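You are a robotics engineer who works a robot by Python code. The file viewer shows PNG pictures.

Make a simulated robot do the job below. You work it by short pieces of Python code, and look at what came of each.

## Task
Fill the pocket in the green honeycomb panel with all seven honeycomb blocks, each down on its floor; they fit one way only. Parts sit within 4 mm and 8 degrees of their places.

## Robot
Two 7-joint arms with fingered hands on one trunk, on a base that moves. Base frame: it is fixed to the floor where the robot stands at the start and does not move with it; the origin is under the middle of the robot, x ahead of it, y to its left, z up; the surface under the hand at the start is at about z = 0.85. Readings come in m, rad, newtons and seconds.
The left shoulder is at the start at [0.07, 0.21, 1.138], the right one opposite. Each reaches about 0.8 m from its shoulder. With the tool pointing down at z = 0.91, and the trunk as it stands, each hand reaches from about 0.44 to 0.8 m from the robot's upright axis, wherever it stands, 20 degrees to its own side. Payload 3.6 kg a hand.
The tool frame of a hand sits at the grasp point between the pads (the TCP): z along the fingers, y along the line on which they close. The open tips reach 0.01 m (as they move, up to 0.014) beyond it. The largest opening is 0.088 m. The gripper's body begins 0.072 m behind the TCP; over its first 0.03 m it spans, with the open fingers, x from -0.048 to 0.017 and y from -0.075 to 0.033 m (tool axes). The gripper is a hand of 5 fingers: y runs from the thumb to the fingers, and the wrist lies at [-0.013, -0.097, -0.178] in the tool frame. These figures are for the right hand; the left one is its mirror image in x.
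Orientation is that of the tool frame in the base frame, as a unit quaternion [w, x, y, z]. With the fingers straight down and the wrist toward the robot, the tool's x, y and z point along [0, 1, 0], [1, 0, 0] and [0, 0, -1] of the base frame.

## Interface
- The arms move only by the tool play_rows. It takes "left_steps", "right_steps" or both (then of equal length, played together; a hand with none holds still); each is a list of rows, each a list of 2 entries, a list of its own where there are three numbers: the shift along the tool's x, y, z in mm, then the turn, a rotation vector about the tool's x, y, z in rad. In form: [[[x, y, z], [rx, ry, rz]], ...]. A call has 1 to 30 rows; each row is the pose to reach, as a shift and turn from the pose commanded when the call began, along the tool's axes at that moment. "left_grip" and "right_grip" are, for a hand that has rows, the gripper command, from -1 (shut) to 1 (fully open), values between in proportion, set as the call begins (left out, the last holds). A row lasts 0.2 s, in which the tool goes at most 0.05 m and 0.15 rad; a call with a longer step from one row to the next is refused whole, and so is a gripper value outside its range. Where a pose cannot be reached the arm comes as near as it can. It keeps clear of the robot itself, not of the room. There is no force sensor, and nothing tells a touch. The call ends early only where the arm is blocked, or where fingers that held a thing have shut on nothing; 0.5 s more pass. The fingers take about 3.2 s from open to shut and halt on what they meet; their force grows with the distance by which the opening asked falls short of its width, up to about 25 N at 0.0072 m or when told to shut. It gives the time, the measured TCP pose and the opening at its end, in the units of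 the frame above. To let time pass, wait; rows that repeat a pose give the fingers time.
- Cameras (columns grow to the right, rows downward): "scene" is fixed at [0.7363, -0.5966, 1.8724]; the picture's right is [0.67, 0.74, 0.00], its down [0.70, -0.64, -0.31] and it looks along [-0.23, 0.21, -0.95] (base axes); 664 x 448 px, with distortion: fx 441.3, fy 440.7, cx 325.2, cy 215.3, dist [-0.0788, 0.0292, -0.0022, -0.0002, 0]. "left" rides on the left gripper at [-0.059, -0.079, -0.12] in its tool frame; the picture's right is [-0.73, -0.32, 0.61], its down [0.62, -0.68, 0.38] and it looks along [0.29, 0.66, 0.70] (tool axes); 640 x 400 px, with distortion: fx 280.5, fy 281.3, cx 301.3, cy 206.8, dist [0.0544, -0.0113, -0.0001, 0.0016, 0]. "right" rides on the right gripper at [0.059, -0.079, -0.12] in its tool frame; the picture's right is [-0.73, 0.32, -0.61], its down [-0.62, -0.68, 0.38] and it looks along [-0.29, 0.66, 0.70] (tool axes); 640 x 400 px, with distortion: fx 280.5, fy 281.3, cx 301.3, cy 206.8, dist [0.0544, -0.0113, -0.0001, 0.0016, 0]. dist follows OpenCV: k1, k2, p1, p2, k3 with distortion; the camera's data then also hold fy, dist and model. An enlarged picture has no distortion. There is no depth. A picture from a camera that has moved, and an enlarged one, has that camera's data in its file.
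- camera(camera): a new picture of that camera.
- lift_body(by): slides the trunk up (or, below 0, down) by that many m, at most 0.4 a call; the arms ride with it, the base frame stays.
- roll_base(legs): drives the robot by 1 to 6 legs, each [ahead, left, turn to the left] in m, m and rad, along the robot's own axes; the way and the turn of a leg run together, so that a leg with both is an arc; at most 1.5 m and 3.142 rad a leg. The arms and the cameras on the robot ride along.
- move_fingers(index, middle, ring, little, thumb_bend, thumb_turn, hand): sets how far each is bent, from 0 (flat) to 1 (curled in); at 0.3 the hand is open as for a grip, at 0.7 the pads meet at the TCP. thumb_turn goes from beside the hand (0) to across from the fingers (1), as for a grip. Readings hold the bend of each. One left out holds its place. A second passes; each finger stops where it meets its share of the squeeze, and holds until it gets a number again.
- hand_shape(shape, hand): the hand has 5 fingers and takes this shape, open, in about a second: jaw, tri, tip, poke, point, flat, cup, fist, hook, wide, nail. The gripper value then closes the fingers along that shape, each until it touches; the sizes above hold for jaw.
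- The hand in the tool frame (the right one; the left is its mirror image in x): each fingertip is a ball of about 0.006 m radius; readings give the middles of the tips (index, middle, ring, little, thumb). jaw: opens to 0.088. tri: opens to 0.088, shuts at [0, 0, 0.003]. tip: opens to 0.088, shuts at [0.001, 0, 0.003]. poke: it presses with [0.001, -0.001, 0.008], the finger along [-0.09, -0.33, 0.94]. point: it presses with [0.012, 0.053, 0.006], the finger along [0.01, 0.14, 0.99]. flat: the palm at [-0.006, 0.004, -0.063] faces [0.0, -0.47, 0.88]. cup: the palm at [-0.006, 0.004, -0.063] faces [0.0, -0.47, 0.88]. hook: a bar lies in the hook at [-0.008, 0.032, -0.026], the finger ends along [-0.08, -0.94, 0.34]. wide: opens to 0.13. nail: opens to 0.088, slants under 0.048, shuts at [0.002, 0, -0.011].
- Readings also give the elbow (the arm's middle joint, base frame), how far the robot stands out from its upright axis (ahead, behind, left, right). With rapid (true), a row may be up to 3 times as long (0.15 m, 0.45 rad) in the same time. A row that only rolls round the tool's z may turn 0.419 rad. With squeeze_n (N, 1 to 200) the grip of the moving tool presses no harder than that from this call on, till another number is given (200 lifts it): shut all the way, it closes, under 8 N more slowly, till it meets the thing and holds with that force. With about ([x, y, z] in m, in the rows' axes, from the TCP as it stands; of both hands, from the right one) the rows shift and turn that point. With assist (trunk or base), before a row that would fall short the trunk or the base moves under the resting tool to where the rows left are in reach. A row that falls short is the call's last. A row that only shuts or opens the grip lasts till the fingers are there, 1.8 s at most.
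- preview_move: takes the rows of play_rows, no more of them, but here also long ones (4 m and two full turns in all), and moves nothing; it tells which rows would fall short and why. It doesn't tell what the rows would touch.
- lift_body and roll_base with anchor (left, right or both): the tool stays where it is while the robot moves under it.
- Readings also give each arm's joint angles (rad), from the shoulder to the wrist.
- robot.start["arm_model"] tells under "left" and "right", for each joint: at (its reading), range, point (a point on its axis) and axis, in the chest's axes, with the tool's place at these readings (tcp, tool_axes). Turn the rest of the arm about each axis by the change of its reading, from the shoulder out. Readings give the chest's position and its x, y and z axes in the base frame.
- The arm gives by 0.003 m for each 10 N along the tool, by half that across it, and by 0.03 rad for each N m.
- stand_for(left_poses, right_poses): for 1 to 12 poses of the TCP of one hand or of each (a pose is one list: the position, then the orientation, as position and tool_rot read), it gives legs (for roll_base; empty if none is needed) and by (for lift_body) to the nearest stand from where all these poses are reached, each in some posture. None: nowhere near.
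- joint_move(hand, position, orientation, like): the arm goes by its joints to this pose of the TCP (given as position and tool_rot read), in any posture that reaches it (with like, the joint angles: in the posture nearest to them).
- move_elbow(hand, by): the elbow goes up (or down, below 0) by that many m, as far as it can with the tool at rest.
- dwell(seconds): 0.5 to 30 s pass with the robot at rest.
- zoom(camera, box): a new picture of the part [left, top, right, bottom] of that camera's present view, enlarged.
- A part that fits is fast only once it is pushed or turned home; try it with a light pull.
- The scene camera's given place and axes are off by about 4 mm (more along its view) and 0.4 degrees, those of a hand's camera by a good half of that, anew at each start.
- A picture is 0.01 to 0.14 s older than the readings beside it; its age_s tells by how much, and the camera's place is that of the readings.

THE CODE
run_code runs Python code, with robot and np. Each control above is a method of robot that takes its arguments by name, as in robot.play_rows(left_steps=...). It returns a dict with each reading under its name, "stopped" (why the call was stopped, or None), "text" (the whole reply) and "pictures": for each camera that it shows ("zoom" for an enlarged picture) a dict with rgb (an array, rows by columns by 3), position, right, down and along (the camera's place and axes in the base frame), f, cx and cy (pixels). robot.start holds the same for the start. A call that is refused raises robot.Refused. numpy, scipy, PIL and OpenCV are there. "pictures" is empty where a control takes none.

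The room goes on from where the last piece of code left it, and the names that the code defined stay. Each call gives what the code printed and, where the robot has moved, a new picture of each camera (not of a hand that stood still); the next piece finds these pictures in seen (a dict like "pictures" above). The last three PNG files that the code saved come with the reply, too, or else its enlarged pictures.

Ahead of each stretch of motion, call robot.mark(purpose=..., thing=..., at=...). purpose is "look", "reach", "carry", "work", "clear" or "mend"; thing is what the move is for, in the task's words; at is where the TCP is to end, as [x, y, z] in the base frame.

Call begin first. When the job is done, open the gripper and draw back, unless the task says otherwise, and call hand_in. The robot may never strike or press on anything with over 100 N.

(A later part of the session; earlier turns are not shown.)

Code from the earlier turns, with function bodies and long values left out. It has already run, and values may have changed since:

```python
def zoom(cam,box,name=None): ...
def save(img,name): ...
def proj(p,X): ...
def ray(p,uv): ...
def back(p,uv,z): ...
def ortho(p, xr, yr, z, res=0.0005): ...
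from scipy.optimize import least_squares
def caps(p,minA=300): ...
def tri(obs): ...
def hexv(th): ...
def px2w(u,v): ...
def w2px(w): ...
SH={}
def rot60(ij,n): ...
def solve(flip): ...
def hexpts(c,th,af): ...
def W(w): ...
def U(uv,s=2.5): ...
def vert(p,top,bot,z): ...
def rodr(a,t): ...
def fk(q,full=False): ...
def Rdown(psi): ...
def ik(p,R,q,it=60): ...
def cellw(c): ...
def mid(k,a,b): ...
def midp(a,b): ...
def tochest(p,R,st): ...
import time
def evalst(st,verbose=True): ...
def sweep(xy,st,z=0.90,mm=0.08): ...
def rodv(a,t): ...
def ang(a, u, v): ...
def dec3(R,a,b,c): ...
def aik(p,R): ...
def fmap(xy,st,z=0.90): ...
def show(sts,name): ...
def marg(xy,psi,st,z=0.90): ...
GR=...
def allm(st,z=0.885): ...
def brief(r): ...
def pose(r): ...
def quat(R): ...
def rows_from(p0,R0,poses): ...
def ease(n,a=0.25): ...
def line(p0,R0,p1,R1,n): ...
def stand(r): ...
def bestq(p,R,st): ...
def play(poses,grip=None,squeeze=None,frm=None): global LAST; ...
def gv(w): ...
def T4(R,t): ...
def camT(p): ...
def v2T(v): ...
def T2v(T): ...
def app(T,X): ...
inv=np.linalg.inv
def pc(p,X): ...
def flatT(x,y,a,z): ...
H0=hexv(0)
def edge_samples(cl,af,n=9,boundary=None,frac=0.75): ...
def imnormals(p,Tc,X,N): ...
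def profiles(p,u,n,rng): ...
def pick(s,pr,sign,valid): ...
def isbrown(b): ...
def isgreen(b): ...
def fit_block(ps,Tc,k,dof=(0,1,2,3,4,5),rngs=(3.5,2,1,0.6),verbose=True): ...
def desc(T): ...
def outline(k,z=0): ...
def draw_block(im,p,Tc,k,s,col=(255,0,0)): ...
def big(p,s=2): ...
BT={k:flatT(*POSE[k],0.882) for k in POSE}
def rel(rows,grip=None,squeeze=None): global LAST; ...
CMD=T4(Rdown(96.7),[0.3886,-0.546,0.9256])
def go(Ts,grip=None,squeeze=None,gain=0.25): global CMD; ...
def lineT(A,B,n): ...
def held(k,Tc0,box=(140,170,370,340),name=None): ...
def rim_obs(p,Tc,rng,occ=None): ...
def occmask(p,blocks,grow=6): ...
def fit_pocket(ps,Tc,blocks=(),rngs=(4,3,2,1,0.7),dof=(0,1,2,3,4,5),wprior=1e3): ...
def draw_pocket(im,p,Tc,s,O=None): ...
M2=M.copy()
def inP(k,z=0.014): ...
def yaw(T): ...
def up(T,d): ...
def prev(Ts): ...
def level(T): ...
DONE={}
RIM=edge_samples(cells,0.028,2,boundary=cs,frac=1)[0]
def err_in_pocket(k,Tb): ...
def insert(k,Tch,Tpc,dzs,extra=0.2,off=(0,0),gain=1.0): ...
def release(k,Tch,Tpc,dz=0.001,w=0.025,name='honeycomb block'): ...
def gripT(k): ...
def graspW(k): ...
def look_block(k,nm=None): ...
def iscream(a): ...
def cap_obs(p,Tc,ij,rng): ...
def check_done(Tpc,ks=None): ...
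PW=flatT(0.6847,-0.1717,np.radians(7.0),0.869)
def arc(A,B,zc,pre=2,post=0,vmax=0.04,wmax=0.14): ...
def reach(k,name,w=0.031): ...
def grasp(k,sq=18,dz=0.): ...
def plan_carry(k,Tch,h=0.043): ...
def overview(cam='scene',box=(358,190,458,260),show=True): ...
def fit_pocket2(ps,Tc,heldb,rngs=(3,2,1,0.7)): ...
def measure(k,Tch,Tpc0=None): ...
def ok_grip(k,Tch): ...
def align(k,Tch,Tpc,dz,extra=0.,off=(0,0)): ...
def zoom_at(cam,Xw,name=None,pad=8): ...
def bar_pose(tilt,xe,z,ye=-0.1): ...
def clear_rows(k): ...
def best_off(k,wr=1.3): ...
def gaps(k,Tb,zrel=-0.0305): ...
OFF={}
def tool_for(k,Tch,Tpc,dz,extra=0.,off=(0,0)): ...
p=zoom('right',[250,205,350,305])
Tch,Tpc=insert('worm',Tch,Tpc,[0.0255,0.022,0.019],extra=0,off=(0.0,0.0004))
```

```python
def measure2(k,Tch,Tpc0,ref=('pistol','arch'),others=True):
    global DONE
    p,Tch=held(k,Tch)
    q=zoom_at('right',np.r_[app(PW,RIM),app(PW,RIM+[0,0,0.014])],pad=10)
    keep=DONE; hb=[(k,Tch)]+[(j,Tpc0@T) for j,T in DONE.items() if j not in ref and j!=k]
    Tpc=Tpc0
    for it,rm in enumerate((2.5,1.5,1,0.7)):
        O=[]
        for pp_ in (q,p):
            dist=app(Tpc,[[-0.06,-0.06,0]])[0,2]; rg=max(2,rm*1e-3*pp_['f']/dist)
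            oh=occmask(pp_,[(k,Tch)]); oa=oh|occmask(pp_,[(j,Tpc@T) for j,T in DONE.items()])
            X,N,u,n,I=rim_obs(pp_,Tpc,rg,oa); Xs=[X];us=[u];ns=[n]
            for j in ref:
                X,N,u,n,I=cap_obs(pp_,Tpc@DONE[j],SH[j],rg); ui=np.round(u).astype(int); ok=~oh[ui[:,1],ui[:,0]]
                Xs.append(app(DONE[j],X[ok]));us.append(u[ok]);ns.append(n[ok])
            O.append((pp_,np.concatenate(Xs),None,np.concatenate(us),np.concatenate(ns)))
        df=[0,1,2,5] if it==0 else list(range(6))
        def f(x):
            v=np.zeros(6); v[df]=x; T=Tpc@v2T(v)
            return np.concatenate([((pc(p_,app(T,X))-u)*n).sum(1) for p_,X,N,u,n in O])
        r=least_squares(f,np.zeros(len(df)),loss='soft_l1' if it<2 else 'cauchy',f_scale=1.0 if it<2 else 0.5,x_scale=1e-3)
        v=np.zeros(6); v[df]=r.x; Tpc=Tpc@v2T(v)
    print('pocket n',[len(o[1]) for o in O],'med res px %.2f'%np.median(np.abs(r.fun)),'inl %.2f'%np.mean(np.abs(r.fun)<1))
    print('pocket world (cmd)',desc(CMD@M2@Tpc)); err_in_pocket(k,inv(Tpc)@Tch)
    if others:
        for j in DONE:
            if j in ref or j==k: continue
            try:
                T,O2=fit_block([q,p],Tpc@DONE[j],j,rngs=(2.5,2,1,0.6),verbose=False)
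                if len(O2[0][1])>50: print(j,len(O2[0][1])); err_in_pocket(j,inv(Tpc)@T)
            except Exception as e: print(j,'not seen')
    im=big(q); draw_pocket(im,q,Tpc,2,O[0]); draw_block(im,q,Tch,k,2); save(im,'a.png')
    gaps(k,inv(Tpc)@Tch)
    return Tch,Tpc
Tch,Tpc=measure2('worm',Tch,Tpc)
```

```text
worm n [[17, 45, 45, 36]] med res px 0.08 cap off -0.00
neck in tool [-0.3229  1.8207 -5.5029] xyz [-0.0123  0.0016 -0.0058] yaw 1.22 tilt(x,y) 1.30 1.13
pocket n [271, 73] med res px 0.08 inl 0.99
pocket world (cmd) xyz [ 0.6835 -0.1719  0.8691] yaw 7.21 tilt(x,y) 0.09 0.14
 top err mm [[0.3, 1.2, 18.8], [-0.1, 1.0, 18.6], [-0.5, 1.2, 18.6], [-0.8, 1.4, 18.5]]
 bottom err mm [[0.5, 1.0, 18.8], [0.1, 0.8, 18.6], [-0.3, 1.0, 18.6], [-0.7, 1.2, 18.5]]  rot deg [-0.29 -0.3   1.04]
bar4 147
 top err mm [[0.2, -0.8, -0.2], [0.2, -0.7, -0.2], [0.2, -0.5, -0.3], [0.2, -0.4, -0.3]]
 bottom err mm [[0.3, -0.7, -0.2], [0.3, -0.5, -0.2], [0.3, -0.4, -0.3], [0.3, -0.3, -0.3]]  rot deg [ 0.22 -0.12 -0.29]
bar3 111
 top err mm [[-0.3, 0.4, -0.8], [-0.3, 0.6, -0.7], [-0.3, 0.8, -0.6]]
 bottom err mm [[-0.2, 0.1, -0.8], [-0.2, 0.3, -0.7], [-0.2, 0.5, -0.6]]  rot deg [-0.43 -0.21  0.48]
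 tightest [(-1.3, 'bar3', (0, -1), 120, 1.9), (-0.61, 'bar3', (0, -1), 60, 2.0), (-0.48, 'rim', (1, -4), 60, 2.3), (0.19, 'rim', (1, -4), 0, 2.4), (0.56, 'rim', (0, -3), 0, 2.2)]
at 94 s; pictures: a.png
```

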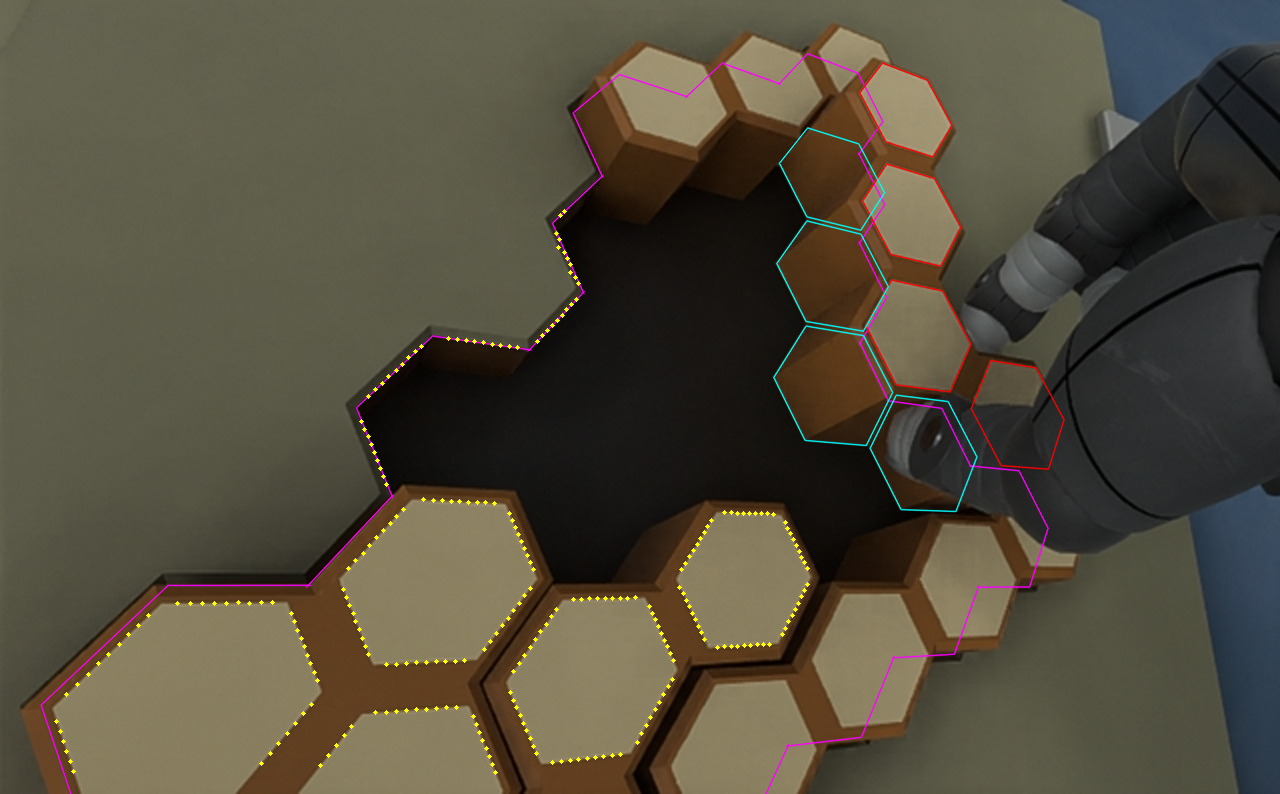

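```python
DONE['bar3']=flatT(-0.0002,0.0005,0,0)@inP('bar3')
def offT(k,x,y,deg):
    a,b=GR[k][2]; cen=(np.array(a)+b)/2@H0
    return flatT(cen[0]+x*1e-3,cen[1]+y*1e-3,np.radians(deg),0)@flatT(*(-cen),0,0)
def insert2(k,Tch,Tpc,dzs,**kw):
    Pw=CMD@M2@Tpc
    go([tool_for(k,Tch,Tpc,d) for d in dzs])
    return measure2(k,Tch,inv(CMD@M2)@Pw,**kw)
OFF['worm']=offT('worm',-0.3,0.4,0.7)
Tch,Tpc=insert2('worm',Tch,Tpc,[0.0178,0.016,0.0135,0.0105])
```

```text
t 95.2 stopped None pos [0.6634, -0.2476, 0.8912] rot [-0.009, 0.431, 0.902, 0.015] gap 0.0082
  q [0.876, 0.483, -1.524, 1.396, 0.703, -0.572, 0.483] bend [0.67, 1.0, 1.0, 1.0, 0.63, 1.0] 
  tips [[0.0006, 0.0082, 0.0034], [-0.0069, -0.0019, -0.0496], [-0.021, -0.0045, -0.0551], [-0.0304, -0.0038, -0.0584], [0.0012, -0.0119, 0.0017]] 
  chest [0.1509, -0.1897, 1.3665] base [0.1441, -0.1912, -0.039]
  reading-cmd mm [-0.3 -0.4  1.9] deg [ 0.41  0.17 -0.21]
worm n [[18, 45, 45, 38]] med res px 0.09 cap off 0.00
neck in tool [-0.3491  1.8456 -5.4709] xyz [-0.0123  0.0017 -0.0058] yaw 0.93 tilt(x,y) 1.49 1.17
pocket n [274, 77] med res px 0.10 inl 0.97
pocket world (cmd) xyz [ 0.6844 -0.172   0.8692] yaw 6.90 tilt(x,y) 0.00 0.28
 top err mm [[-0.5, 0.5, 10.2], [-0.9, 0.2, 10.2], [-1.4, 0.5, 10.2], [-1.9, 0.8, 10.2]]
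 bottom err mm [[-0.5, 0.5, 10.2], [-0.9, 0.2, 10.2], [-1.4, 0.5, 10.2], [-1.9, 0.7, 10.2]]  rot deg [-0.03  0.    1.29]
bar4 116
 top err mm [[0.1, -0.8, 0.1], [0.1, -0.6, 0.0], [0.1, -0.5, -0.0], [0.1, -0.3, -0.1]]
 bottom err mm [[0.2, -0.8, 0.1], [0.2, -0.7, 0.0], [0.2, -0.5, -0.0], [0.2, -0.4, -0.1]]  rot deg [-0.08 -0.11 -0.38]
bar3 112
 top err mm [[-0.4, 0.9, -0.7], [-0.4, 0.8, -0.6], [-0.4, 0.8, -0.5]]
 bottom err mm [[-0.3, 0.7, -0.6], [-0.3, 0.7, -0.6], [-0.3, 0.6, -0.5]]  rot deg [-0.35 -0.23 -0.12]
 tightest [(-0.19, 'bar3', (0, -1), 120, -6.3), (0.41, 'rim', (1, -4), 60, -6.3), (1.06, 'rim', (1, -4), 0, -6.3), (1.33, 'bar4', (1, -4), 240, -6.3), (1.47, 'bar3', (0, -1), 60, -6.3)]
at 95 s; pictures: scene, right, a.png
```

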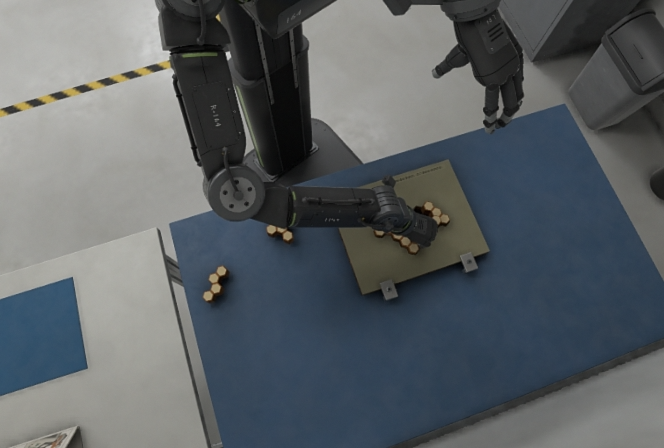

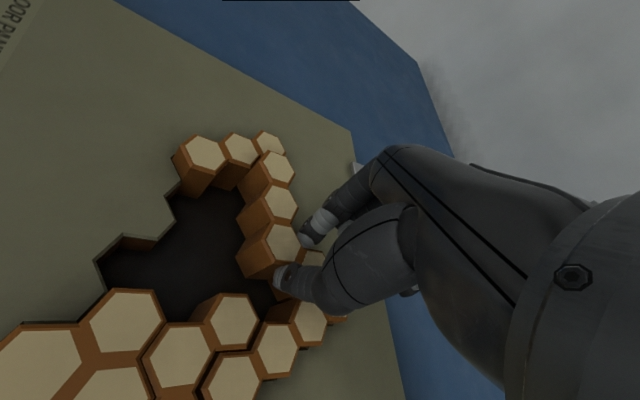

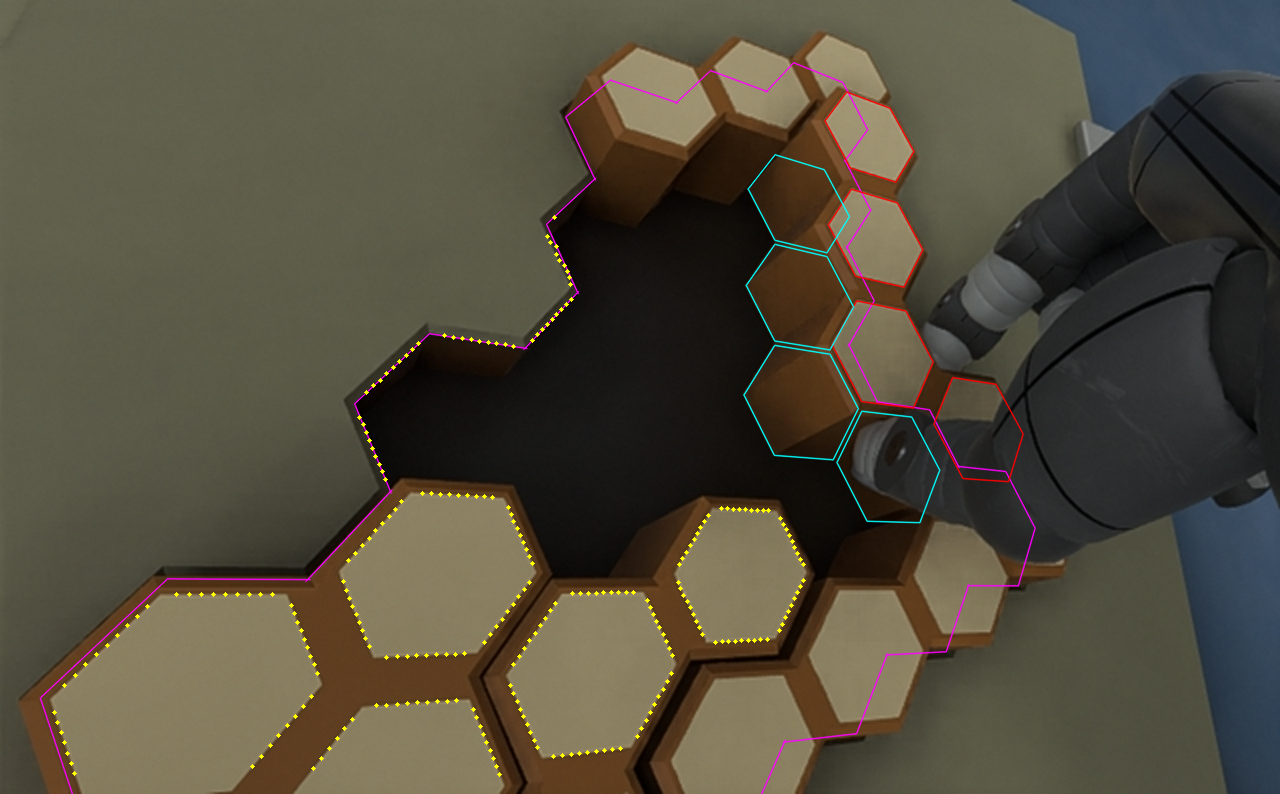

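```python
OFF['worm']=offT('worm',0.2,0.1,-0.1)
Pw=CMD@M2@Tpc; go(lineT(CMD,tool_for('worm',Tch,Tpc,0.0005),3))
Tch,Tpc=measure2('worm',Tch,inv(CMD@M2)@Pw,others=False)
```

```text
t 96.2 stopped None pos [0.6668, -0.2474, 0.8812] rot [-0.007, 0.439, 0.898, 0.015] gap 0.0082
  q [0.855, 0.466, -1.513, 1.361, 0.677, -0.564, 0.499] bend [0.67, 1.0, 1.0, 1.0, 0.63, 1.0] 
  tips [[0.0006, 0.0082, 0.0034], [-0.0069, -0.0019, -0.0496], [-0.021, -0.0045, -0.0551], [-0.0304, -0.0038, -0.0584], [0.0012, -0.0119, 0.0017]] 
  chest [0.1508, -0.1897, 1.3665] base [0.1441, -0.1912, -0.039]
  reading-cmd mm [2.1 0.1 1.6] deg [ 0.28 -0.02  0.15]
worm n [[17, 45, 45, 44]] med res px 0.11 cap off 0.00
neck in tool [-0.3432  1.8206 -5.4527] xyz [-0.0123  0.0016 -0.0058] yaw 1.03 tilt(x,y) 1.50 1.11
pocket n [256, 76] med res px 0.10 inl 0.99
pocket world (cmd) xyz [ 0.6839 -0.172   0.8687] yaw 6.67 tilt(x,y) 0.04 0.16
 top err mm [[0.9, -0.1, 1.1], [0.9, -0.1, 1.1], [0.9, -0.1, 1.1], [0.8, -0.1, 1.1]]
 bottom err mm [[0.9, -0.1, 1.1], [0.9, -0.1, 1.1], [0.9, -0.1, 1.1], [0.9, -0.1, 1.1]]  rot deg [-0.1  -0.08  0.04]
 tightest [(-0.18, 'rim', (1, -4), 0, -15.3), (-0.17, 'rim', (0, -3), 0, -15.4), (-0.15, 'rim', (0, -2), 0, -15.4), (-0.14, 'rim', (0, -1), 0, -15.4), (0.18, 'rim', (0, -2), 300, -15.4)]
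at 96 s; pictures: scene, right, a.png
```

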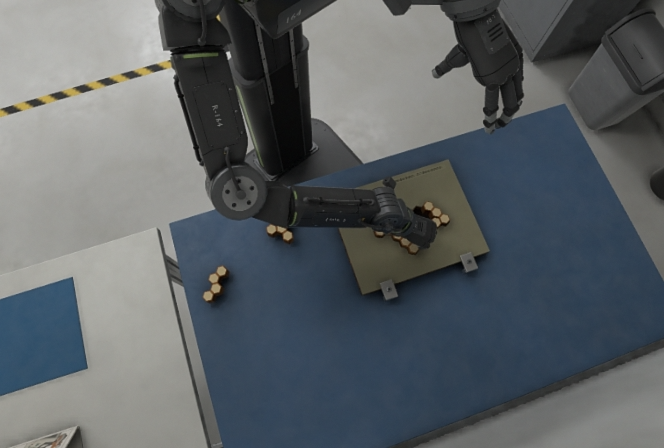

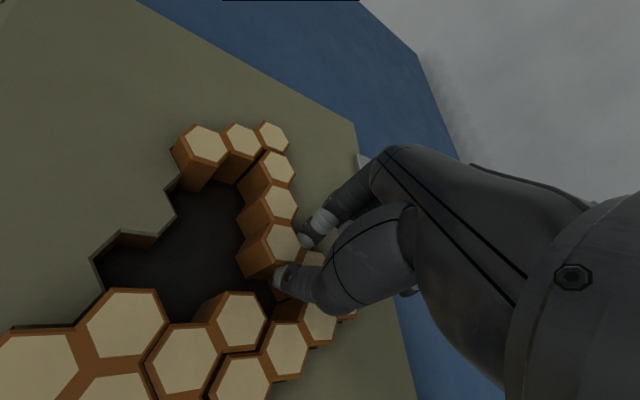

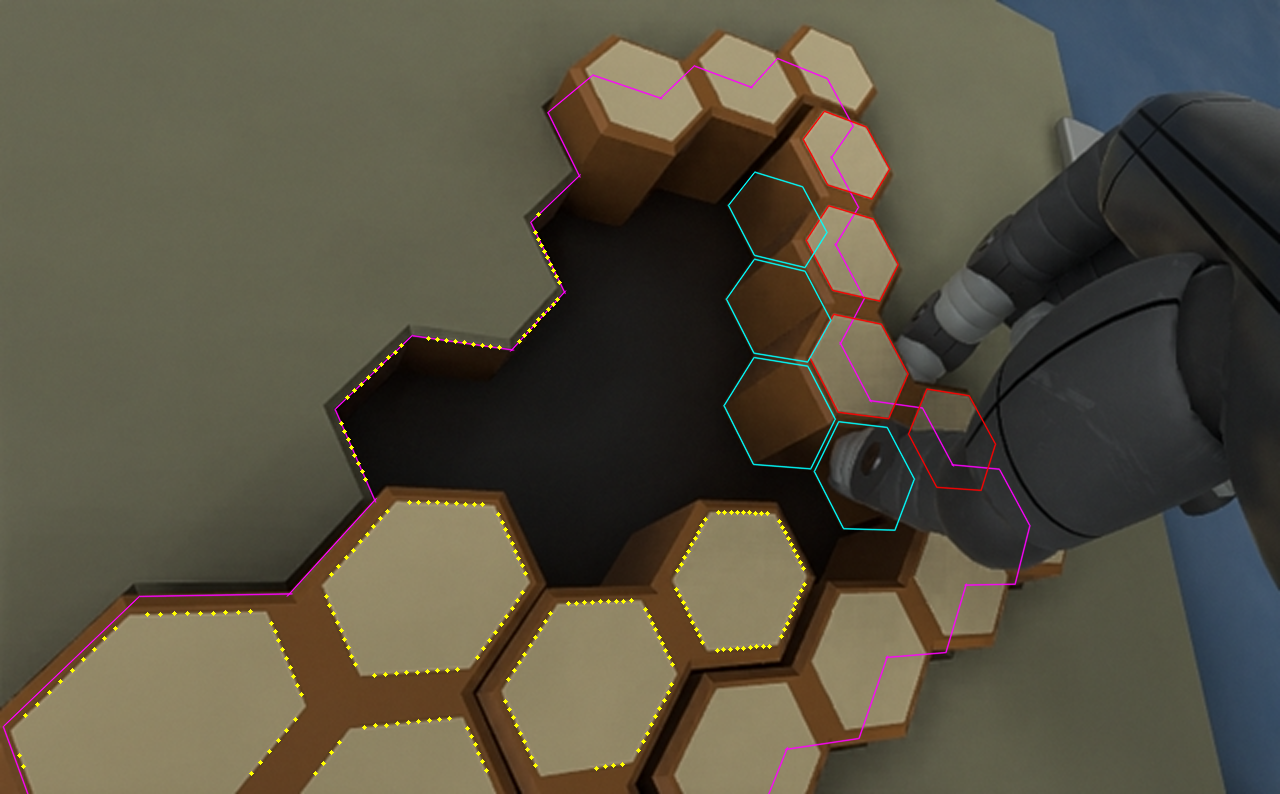

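```python
def release(k,Tch,Tpc,dz=0.001,w=0.022,name='honeycomb block',**kw):
    Pw=CMD@M2@Tpc
    robot.mark(purpose='clear',thing=name,at=up(CMD,0.04)[:3,3].tolist())
    go([up(CMD,-dz)]*2,grip=gv(w))
    Tb,Tpc=measure2(k,Tch,inv(CMD@M2)@Pw,**kw); DONE[k]=inv(Tpc)@Tb; return Tb,Tpc
Tb,Tpc=release('worm',Tch,Tpc,dz=0.0005,w=0.021,name='fifth honeycomb block',others=False)
```

```text
t 98.0 stopped None pos [0.6658, -0.2468, 0.8821] rot [-0.007, 0.439, 0.898, 0.015] gap 0.0253
  q [0.853, 0.469, -1.511, 1.365, 0.672, -0.562, 0.501] bend [0.58, 0.93, 0.96, 0.97, 0.6, 1.0] 
  tips [[0.0003, 0.0187, 0.0028], [-0.0074, -0.0027, -0.0396], [-0.0208, -0.0053, -0.0475], [-0.0299, -0.0067, -0.0536], [-0.0001, -0.0177, 0.002]] 
  chest [0.1507, -0.1897, 1.3665] base [0.1441, -0.1912, -0.039]
  reading-cmd mm [1.1 0.7 3. ] deg [ 0.28 -0.02  0.15]
worm n [[20, 49, 45, 44]] med res px 0.10 cap off 0.00
neck in tool [-0.5655  0.9227 -4.7579] xyz [-0.0126  0.0008 -0.0051] yaw 0.49 tilt(x,y) 1.59 0.85
pocket n [267, 80] med res px 0.08 inl 0.99
pocket world (cmd) xyz [ 0.6849 -0.1714  0.8686] yaw 6.65 tilt(x,y) 0.07 0.18
 top err mm [[-0.7, -1.1, 0.0], [-0.9, -1.2, -0.1], [-1.1, -1.1, 0.0], [-1.4, -1.0, 0.1]]
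 bottom err mm [[-0.5, -1.1, 0.0], [-0.7, -1.2, -0.1], [-0.9, -1.1, 0.0], [-1.1, -1.0, 0.1]]  rot deg [-0.02 -0.39  0.59]
 tightest [(-0.02, 'bar4', (1, -4), 240, -16.5), (0.17, 'rim', (0, -2), 300, -16.5), (0.39, 'rim', (0, -1), 300, -16.4), (0.72, 'bar4', (1, -4), 300, -16.5), (1.18, 'rim', (1, -4), 0, -16.4)]
at 98 s; pictures: scene, right, a.png
```

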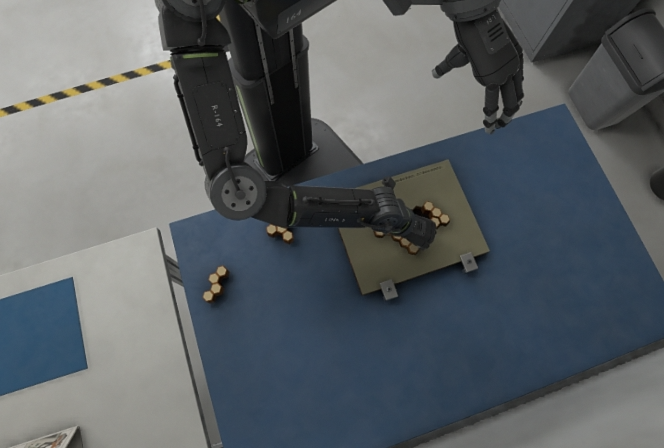

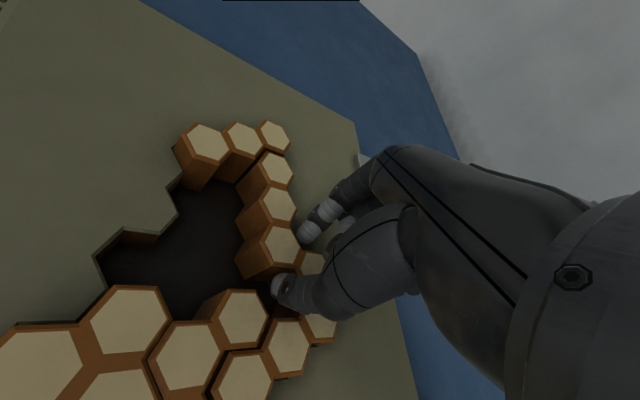

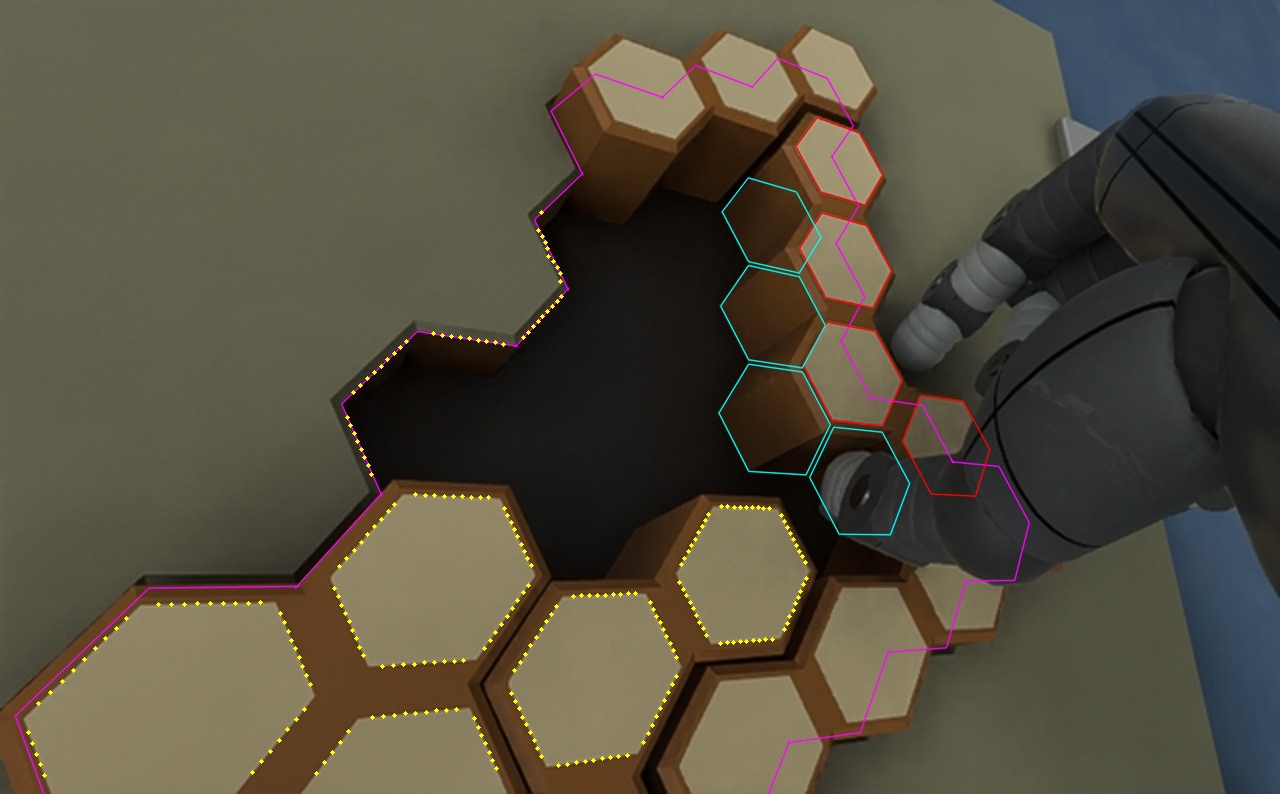

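```python
Pw=CMD@M2@Tpc
d=Pw[:3,:3]@np.array([np.cos(np.radians(33)),np.sin(np.radians(33)),0])*0.005
T1=CMD.copy(); T1[:3,3]+=d+[0,0,0.0005]
robot.mark(purpose='work',thing='fifth honeycomb block',at=T1[:3,3].tolist())
go(lineT(CMD,T1,3))
Tb,Tpc=measure2('worm',inv(CMD@M2)@Pw@inP('worm'),inv(CMD@M2)@Pw,others=False); DONE['worm']=inv(Tpc)@Tb
```

```text
t 99.2 stopped None pos [0.6697, -0.2451, 0.882] rot [-0.007, 0.439, 0.898, 0.015] gap 0.0207
  q [0.86, 0.454, -1.515, 1.342, 0.689, -0.559, 0.489] bend [0.61, 0.93, 0.95, 0.96, 0.6, 1.0] 
  tips [[-0.0002, 0.0148, 0.0029], [-0.0074, -0.0027, -0.0396], [-0.0208, -0.0053, -0.0475], [-0.0301, -0.0069, -0.0519], [0.0004, -0.0187, 0.0038]] 
  chest [0.1497, -0.1894, 1.3673] base [0.1441, -0.1912, -0.039]
  reading-cmd mm [ 1.2 -0.8  2.4] deg [ 0.28 -0.02  0.15]
worm n [[19, 45, 45, 44]] med res px 0.10 cap off 0.00
neck in tool [-0.6753 -2.0324 -4.7672] xyz [-0.0127 -0.0022 -0.0051] yaw 1.03 tilt(x,y) 1.57 0.89
pocket n [233, 66] med res px 0.09 inl 0.98
pocket world (cmd) xyz [ 0.685  -0.1711  0.869 ] yaw 6.62 tilt(x,y) 0.10 0.17
 top err mm [[0.8, -0.4, 0.1], [0.8, -0.4, 0.0], [0.8, -0.4, 0.1], [0.7, -0.4, 0.1]]
 bottom err mm [[1.0, -0.4, 0.1], [1.0, -0.4, 0.0], [1.0, -0.4, 0.1], [0.9, -0.4, 0.1]]  rot deg [-0.04 -0.38  0.09]
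 tightest [(-0.28, 'rim', (1, -4), 0, -16.3), (-0.25, 'rim', (0, -3), 0, -16.4), (-0.22, 'rim', (0, -2), 0, -16.4), (-0.18, 'rim', (0, -1), 0, -16.3), (-0.09, 'rim', (0, -2), 300, -16.4)]
at 99 s; pictures: scene, right, a.png
```

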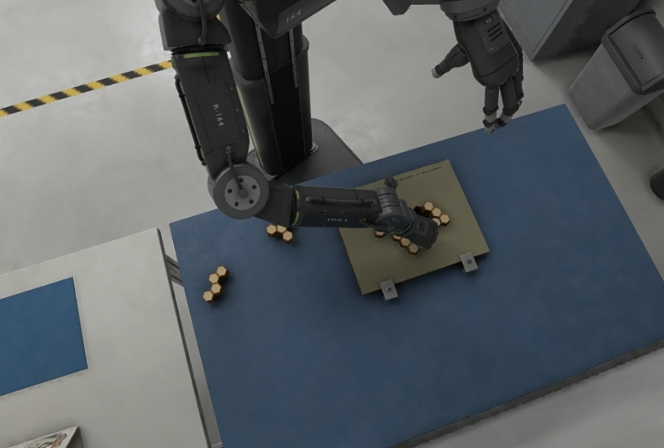

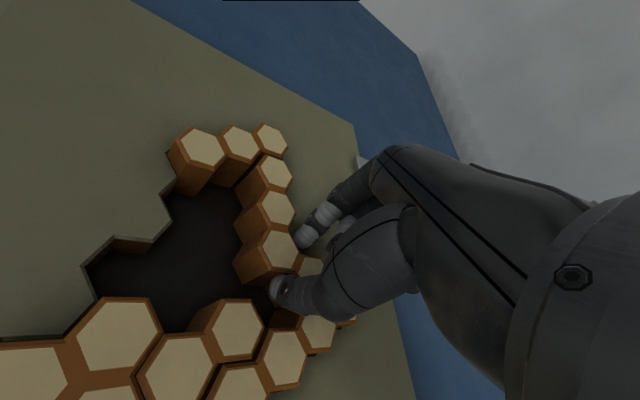

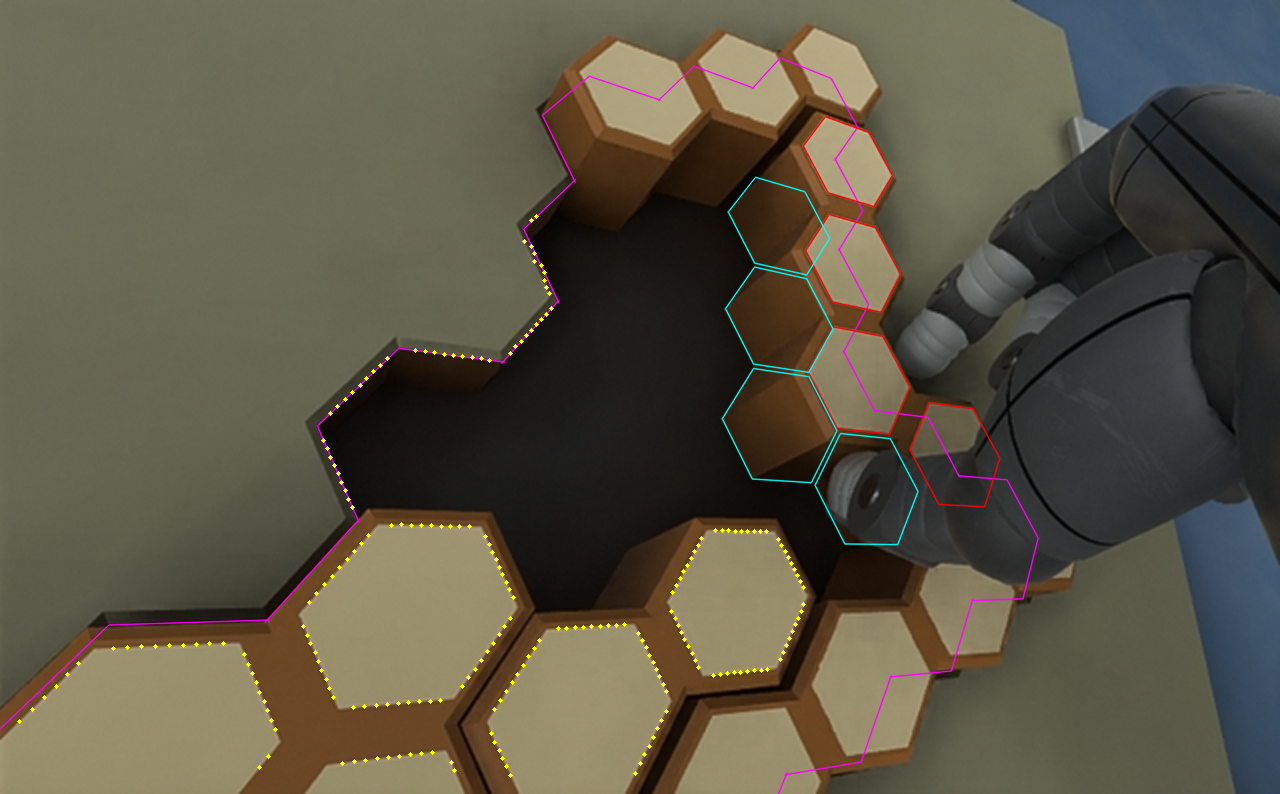

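```python
A=CMD@v2T(np.array([0,-0.003,-0.001,0,0,0]))
BT['wave'][2,3]=0.8812
path=[A]+arc(A,graspW('wave'),0.925,pre=2,post=3)
if prev(path):
    robot.mark(purpose='reach',thing='sixth honeycomb block',at=graspW('wave')[:3,3].tolist())
    go(path,grip=gv(0.029)); look_block('wave')
    for k in ('bar3','worm'): DONE[k]=inP(k)
    overview('scene'); OFF['wave']=best_off('wave')
```

```text
every row is in reach
t 103.8 stopped None pos [0.4449, -0.6739, 0.8795] rot [-0.001, 0.225, 0.974, 0.002] gap 0.0286
  q [0.546, 1.356, -1.482, 1.246, 2.714, -0.768, -2.145] bend [0.55, 0.93, 0.95, 0.96, 0.57, 1.0] 
  tips [[-0.0009, 0.0214, 0.0036], [-0.0074, -0.0027, -0.0396], [-0.0208, -0.0053, -0.0475], [-0.0301, -0.0069, -0.0519], [0.0001, -0.0212, 0.0033]] 
  chest [0.1485, -0.192, 1.3686] base [0.1441, -0.1912, -0.039]
  reading-cmd mm [-0.1 -0.8  1.6] deg [ 0.25  0.06 -0.31]
wave n [[36, 45, 27, 14]] med res px 0.09 cap off 0.02
world xyz [ 0.4322 -0.6417  0.8797] yaw -85.36 tilt(x,y) -0.25 0.16 | prior xyz [ 0.4326 -0.6434  0.8812] yaw -85.70 tilt(x,y) 0.00 0.00
to grasp (tool) [ 1.   1.5  1.3 -0.  -0.  -0.3]
   scene pistol 216 [[-0.8, -0.3], [-0.8, -0.4], [-0.7, -0.4], [-0.8, -0.4]]
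   scene arch 216 [[-1.3, 0.3], [-1.3, -0.0], [-1.0, -0.2], [-0.7, -0.0]]
   scene bar4 216 [[0.1, -0.7], [0.1, -0.6], [0.1, -0.4], [0.1, -0.3]]
   scene bar3 162 [[-0.8, 0.5], [-0.8, 0.5], [-0.8, 0.6]]
   scene worm 216 [[0.8, -0.4], [0.8, -0.4], [0.8, -0.4], [0.7, -0.4]]
wave best off mm [ 0.67 -0.79] deg 0.57 clear 0.96
at 104 s; pictures: scene, right, a.png, scene.png
```

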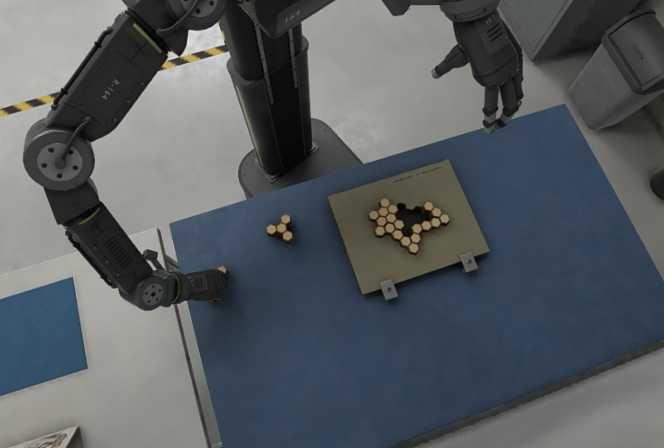

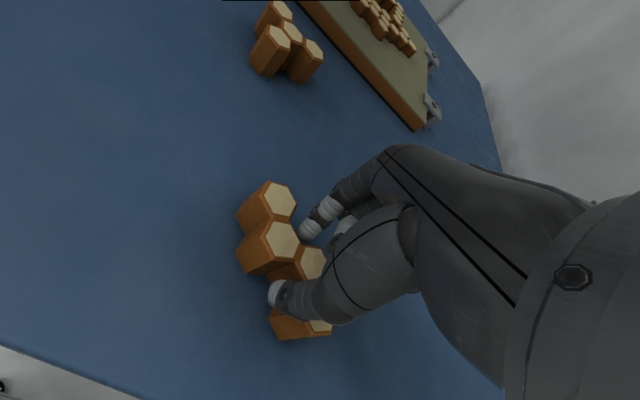

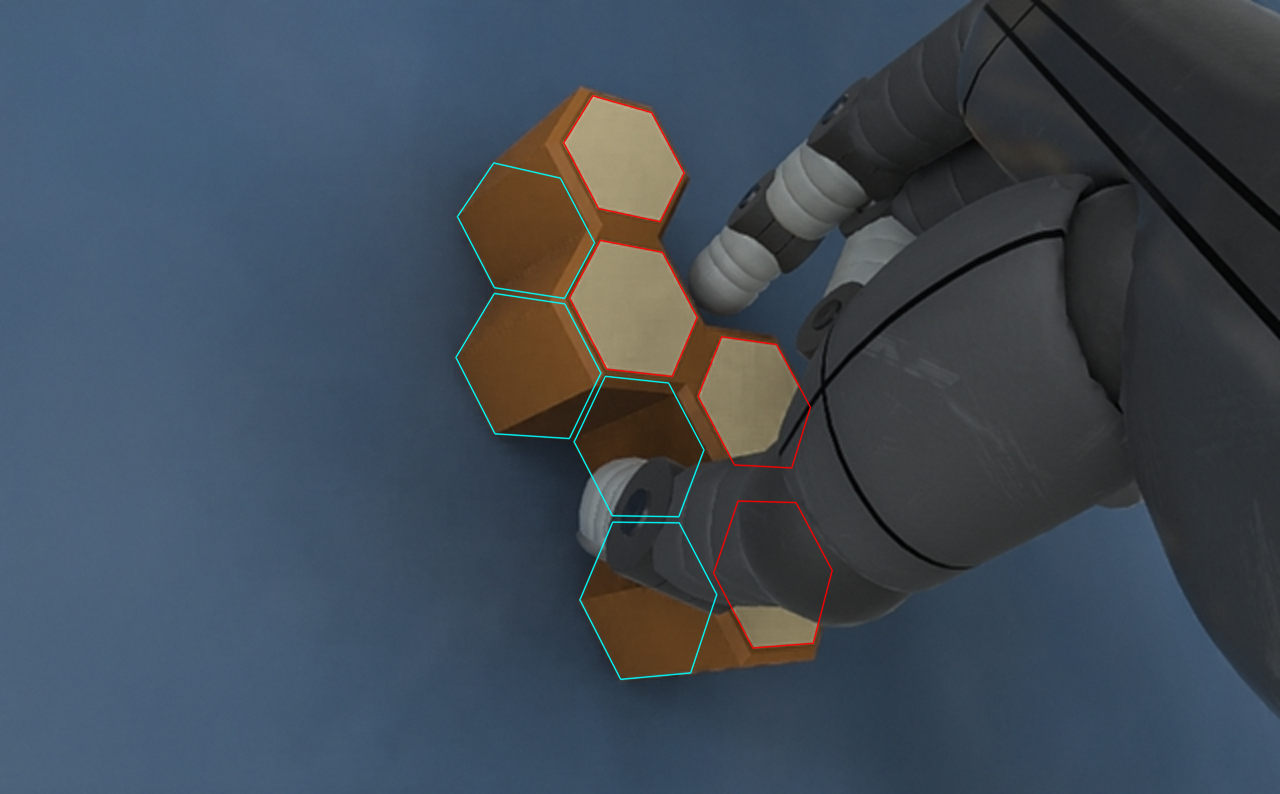

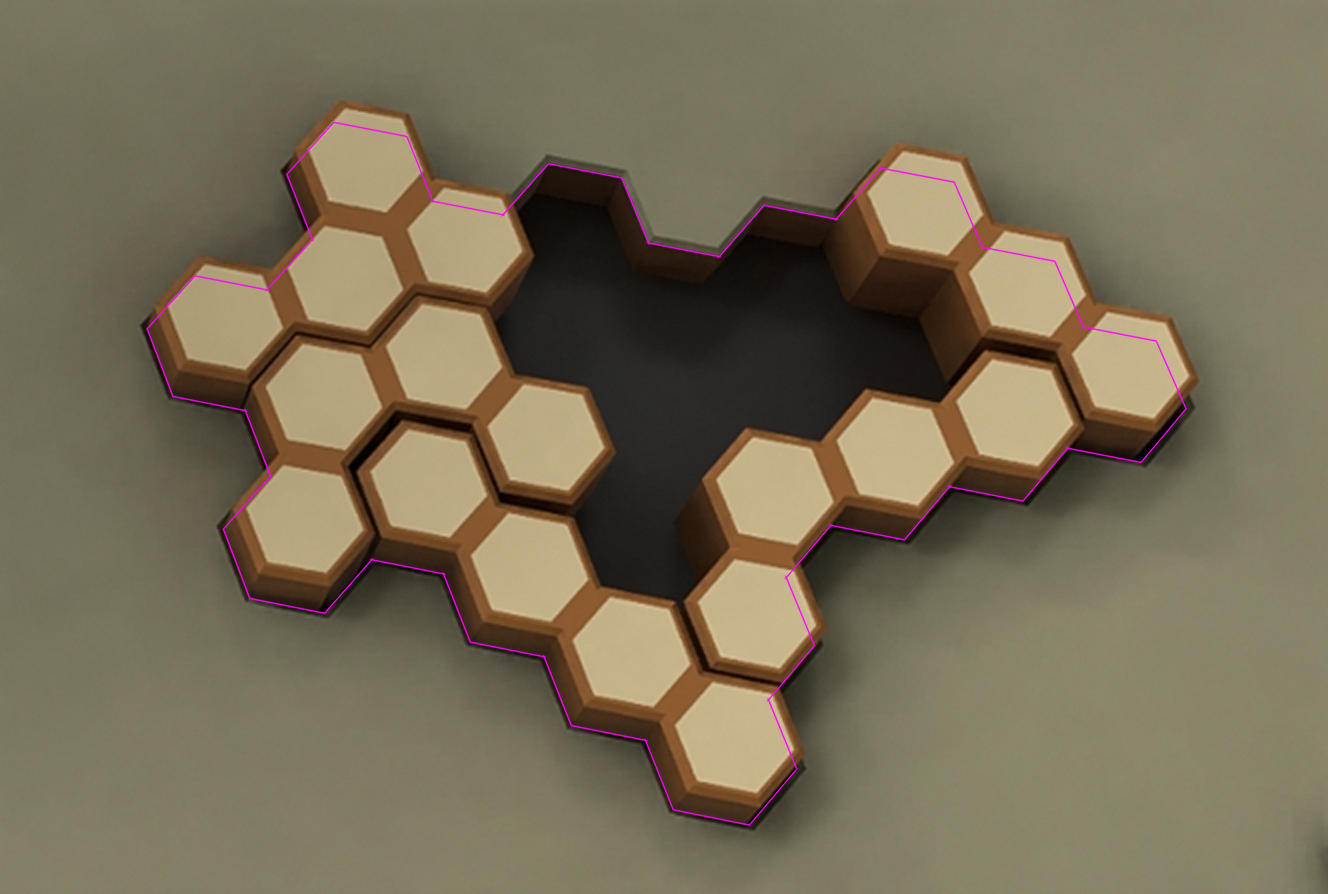

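```python
held.__defaults__=((130,165,410,350),None)
Tch=grasp('wave',sq=14,dz=0.0003); Tp,path=plan_carry('wave',Tch,h=0.044)
```

```text
t 105.2 stopped None pos [0.4425, -0.6728, 0.8783] rot [-0.002, 0.222, 0.975, 0.002] gap 0.0114
  q [0.545, 1.354, -1.482, 1.251, 2.709, -0.766, -2.147] bend [0.65, 0.96, 0.98, 0.99, 0.64, 1.0] 
  tips [[0.001, 0.0102, 0.0028], [-0.0071, -0.0031, -0.0446], [-0.0212, -0.0055, -0.0496], [-0.0302, -0.0064, -0.0553], [-0.0003, -0.0117, 0.0027]] 
  chest [0.1486, -0.1921, 1.3686] base [0.1441, -0.1912, -0.039]
  reading-cmd mm [-2.2 -1.5  1.4] deg [ 0.27  0.17 -0.3 ]
wave n [[36, 45, 18, 23]] med res px 0.10 cap off 0.01
neck in tool [-1.4532  2.9222 -5.1339] xyz [ 0.0234  0.0227 -0.0048] yaw -122.31 tilt(x,y) 0.30 0.71
18 -25.311842760660337
every row is in reach
at 105 s; pictures: scene, right, a.png
```

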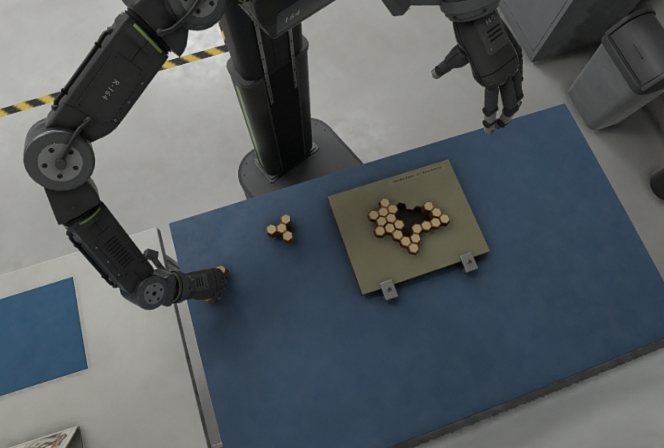

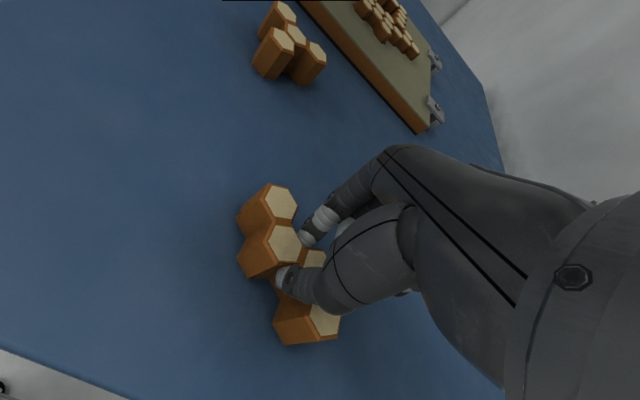

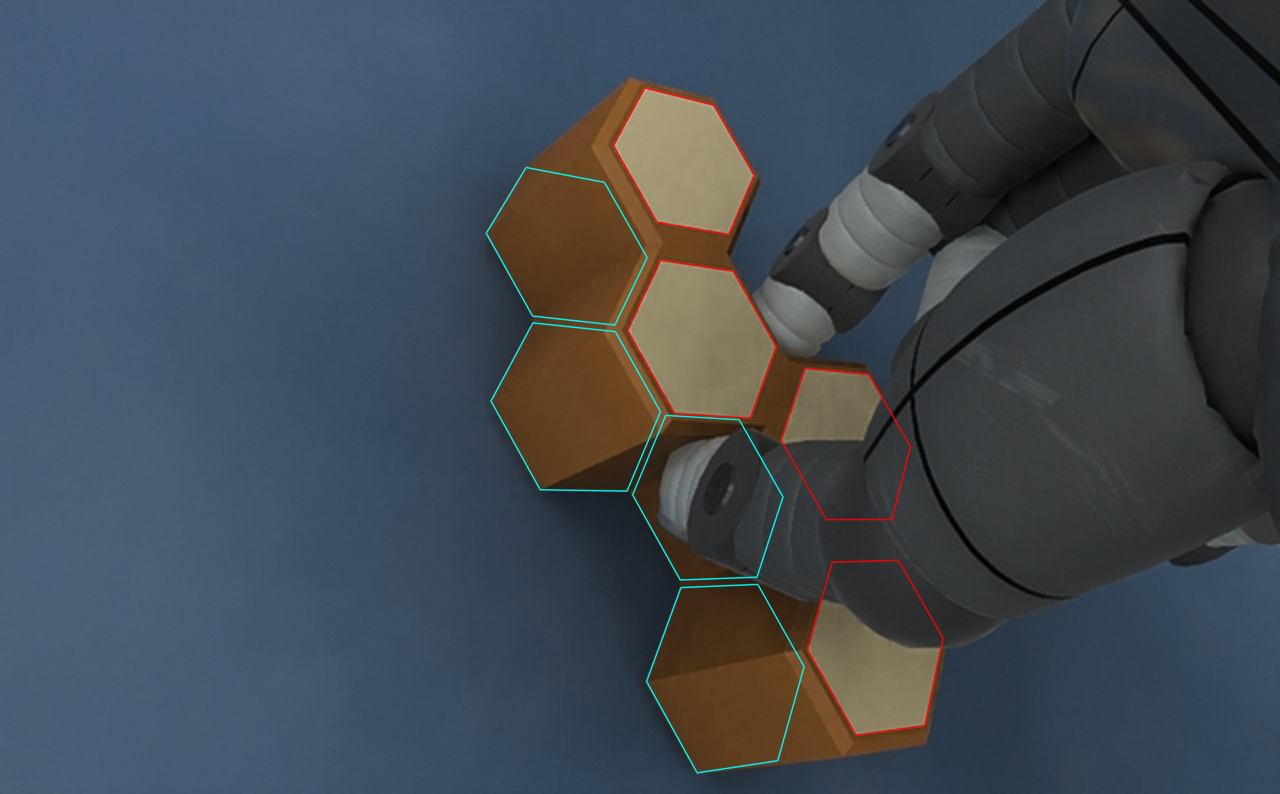

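```python
robot.mark(purpose='carry',thing='sixth honeycomb block',at=Tp[:3,3].tolist())
go(path)
Tch,Tpc=measure('wave',Tch); gaps('wave',inv(Tpc)@Tch)
```

```text
t 110.0 stopped None pos [0.6288, -0.2107, 0.9231] rot [0.004, 0.844, 0.536, 0.007] gap 0.0113
  q [1.19, 0.148, -1.998, 1.525, 0.552, -1.415, 2.157] bend [0.66, 1.0, 1.0, 1.0, 0.64, 1.0] 
  tips [[0.001, 0.0102, 0.0028], [-0.0073, -0.0021, -0.0508], [-0.0203, -0.003, -0.0549], [-0.0311, -0.0054, -0.0593], [-0.0003, -0.0117, 0.0027]] 
  chest [0.151, -0.1891, 1.3686] base [0.1441, -0.1913, -0.039]
  reading-cmd mm [ 5.7 -0.5  0.2] deg [ 0.08 -0.15  0.15]
wave n [[36, 45, 20, 26]] med res px 0.11 cap off 0.01
neck in tool [-1.2807  2.5303 -5.1168] xyz [ 0.0227  0.0233 -0.0053] yaw -120.00 tilt(x,y) -1.10 0.78
pocket n [463, 313] med res px 0.09 inl 0.94
pocket world (cmd) xyz [ 0.6795 -0.1715  0.8703] yaw 6.81 tilt(x,y) 0.16 -0.06
 top err mm [[5.2, -1.7, 43.2], [5.2, -0.8, 42.8], [4.4, -0.3, 42.2], [4.5, 0.6, 41.9]]
 bottom err mm [[5.6, -1.0, 43.2], [5.7, -0.2, 42.8], [4.9, 0.3, 42.2], [4.9, 1.2, 41.9]]  rot deg [ 1.15 -0.82 -2.11]
 tightest [(-4.11, 'worm', (-1, -1), 0, 27.0), (-2.94, 'rim', (-3, -2), 60, 25.7), (-2.25, 'worm', (-1, -1), 300, 26.7), (-1.85, 'bar3', (-2, -1), 60, 26.6), (-1.05, 'bar3', (-1, -1), 60, 27.0)]
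at 110 s; pictures: scene, right, a.png
```

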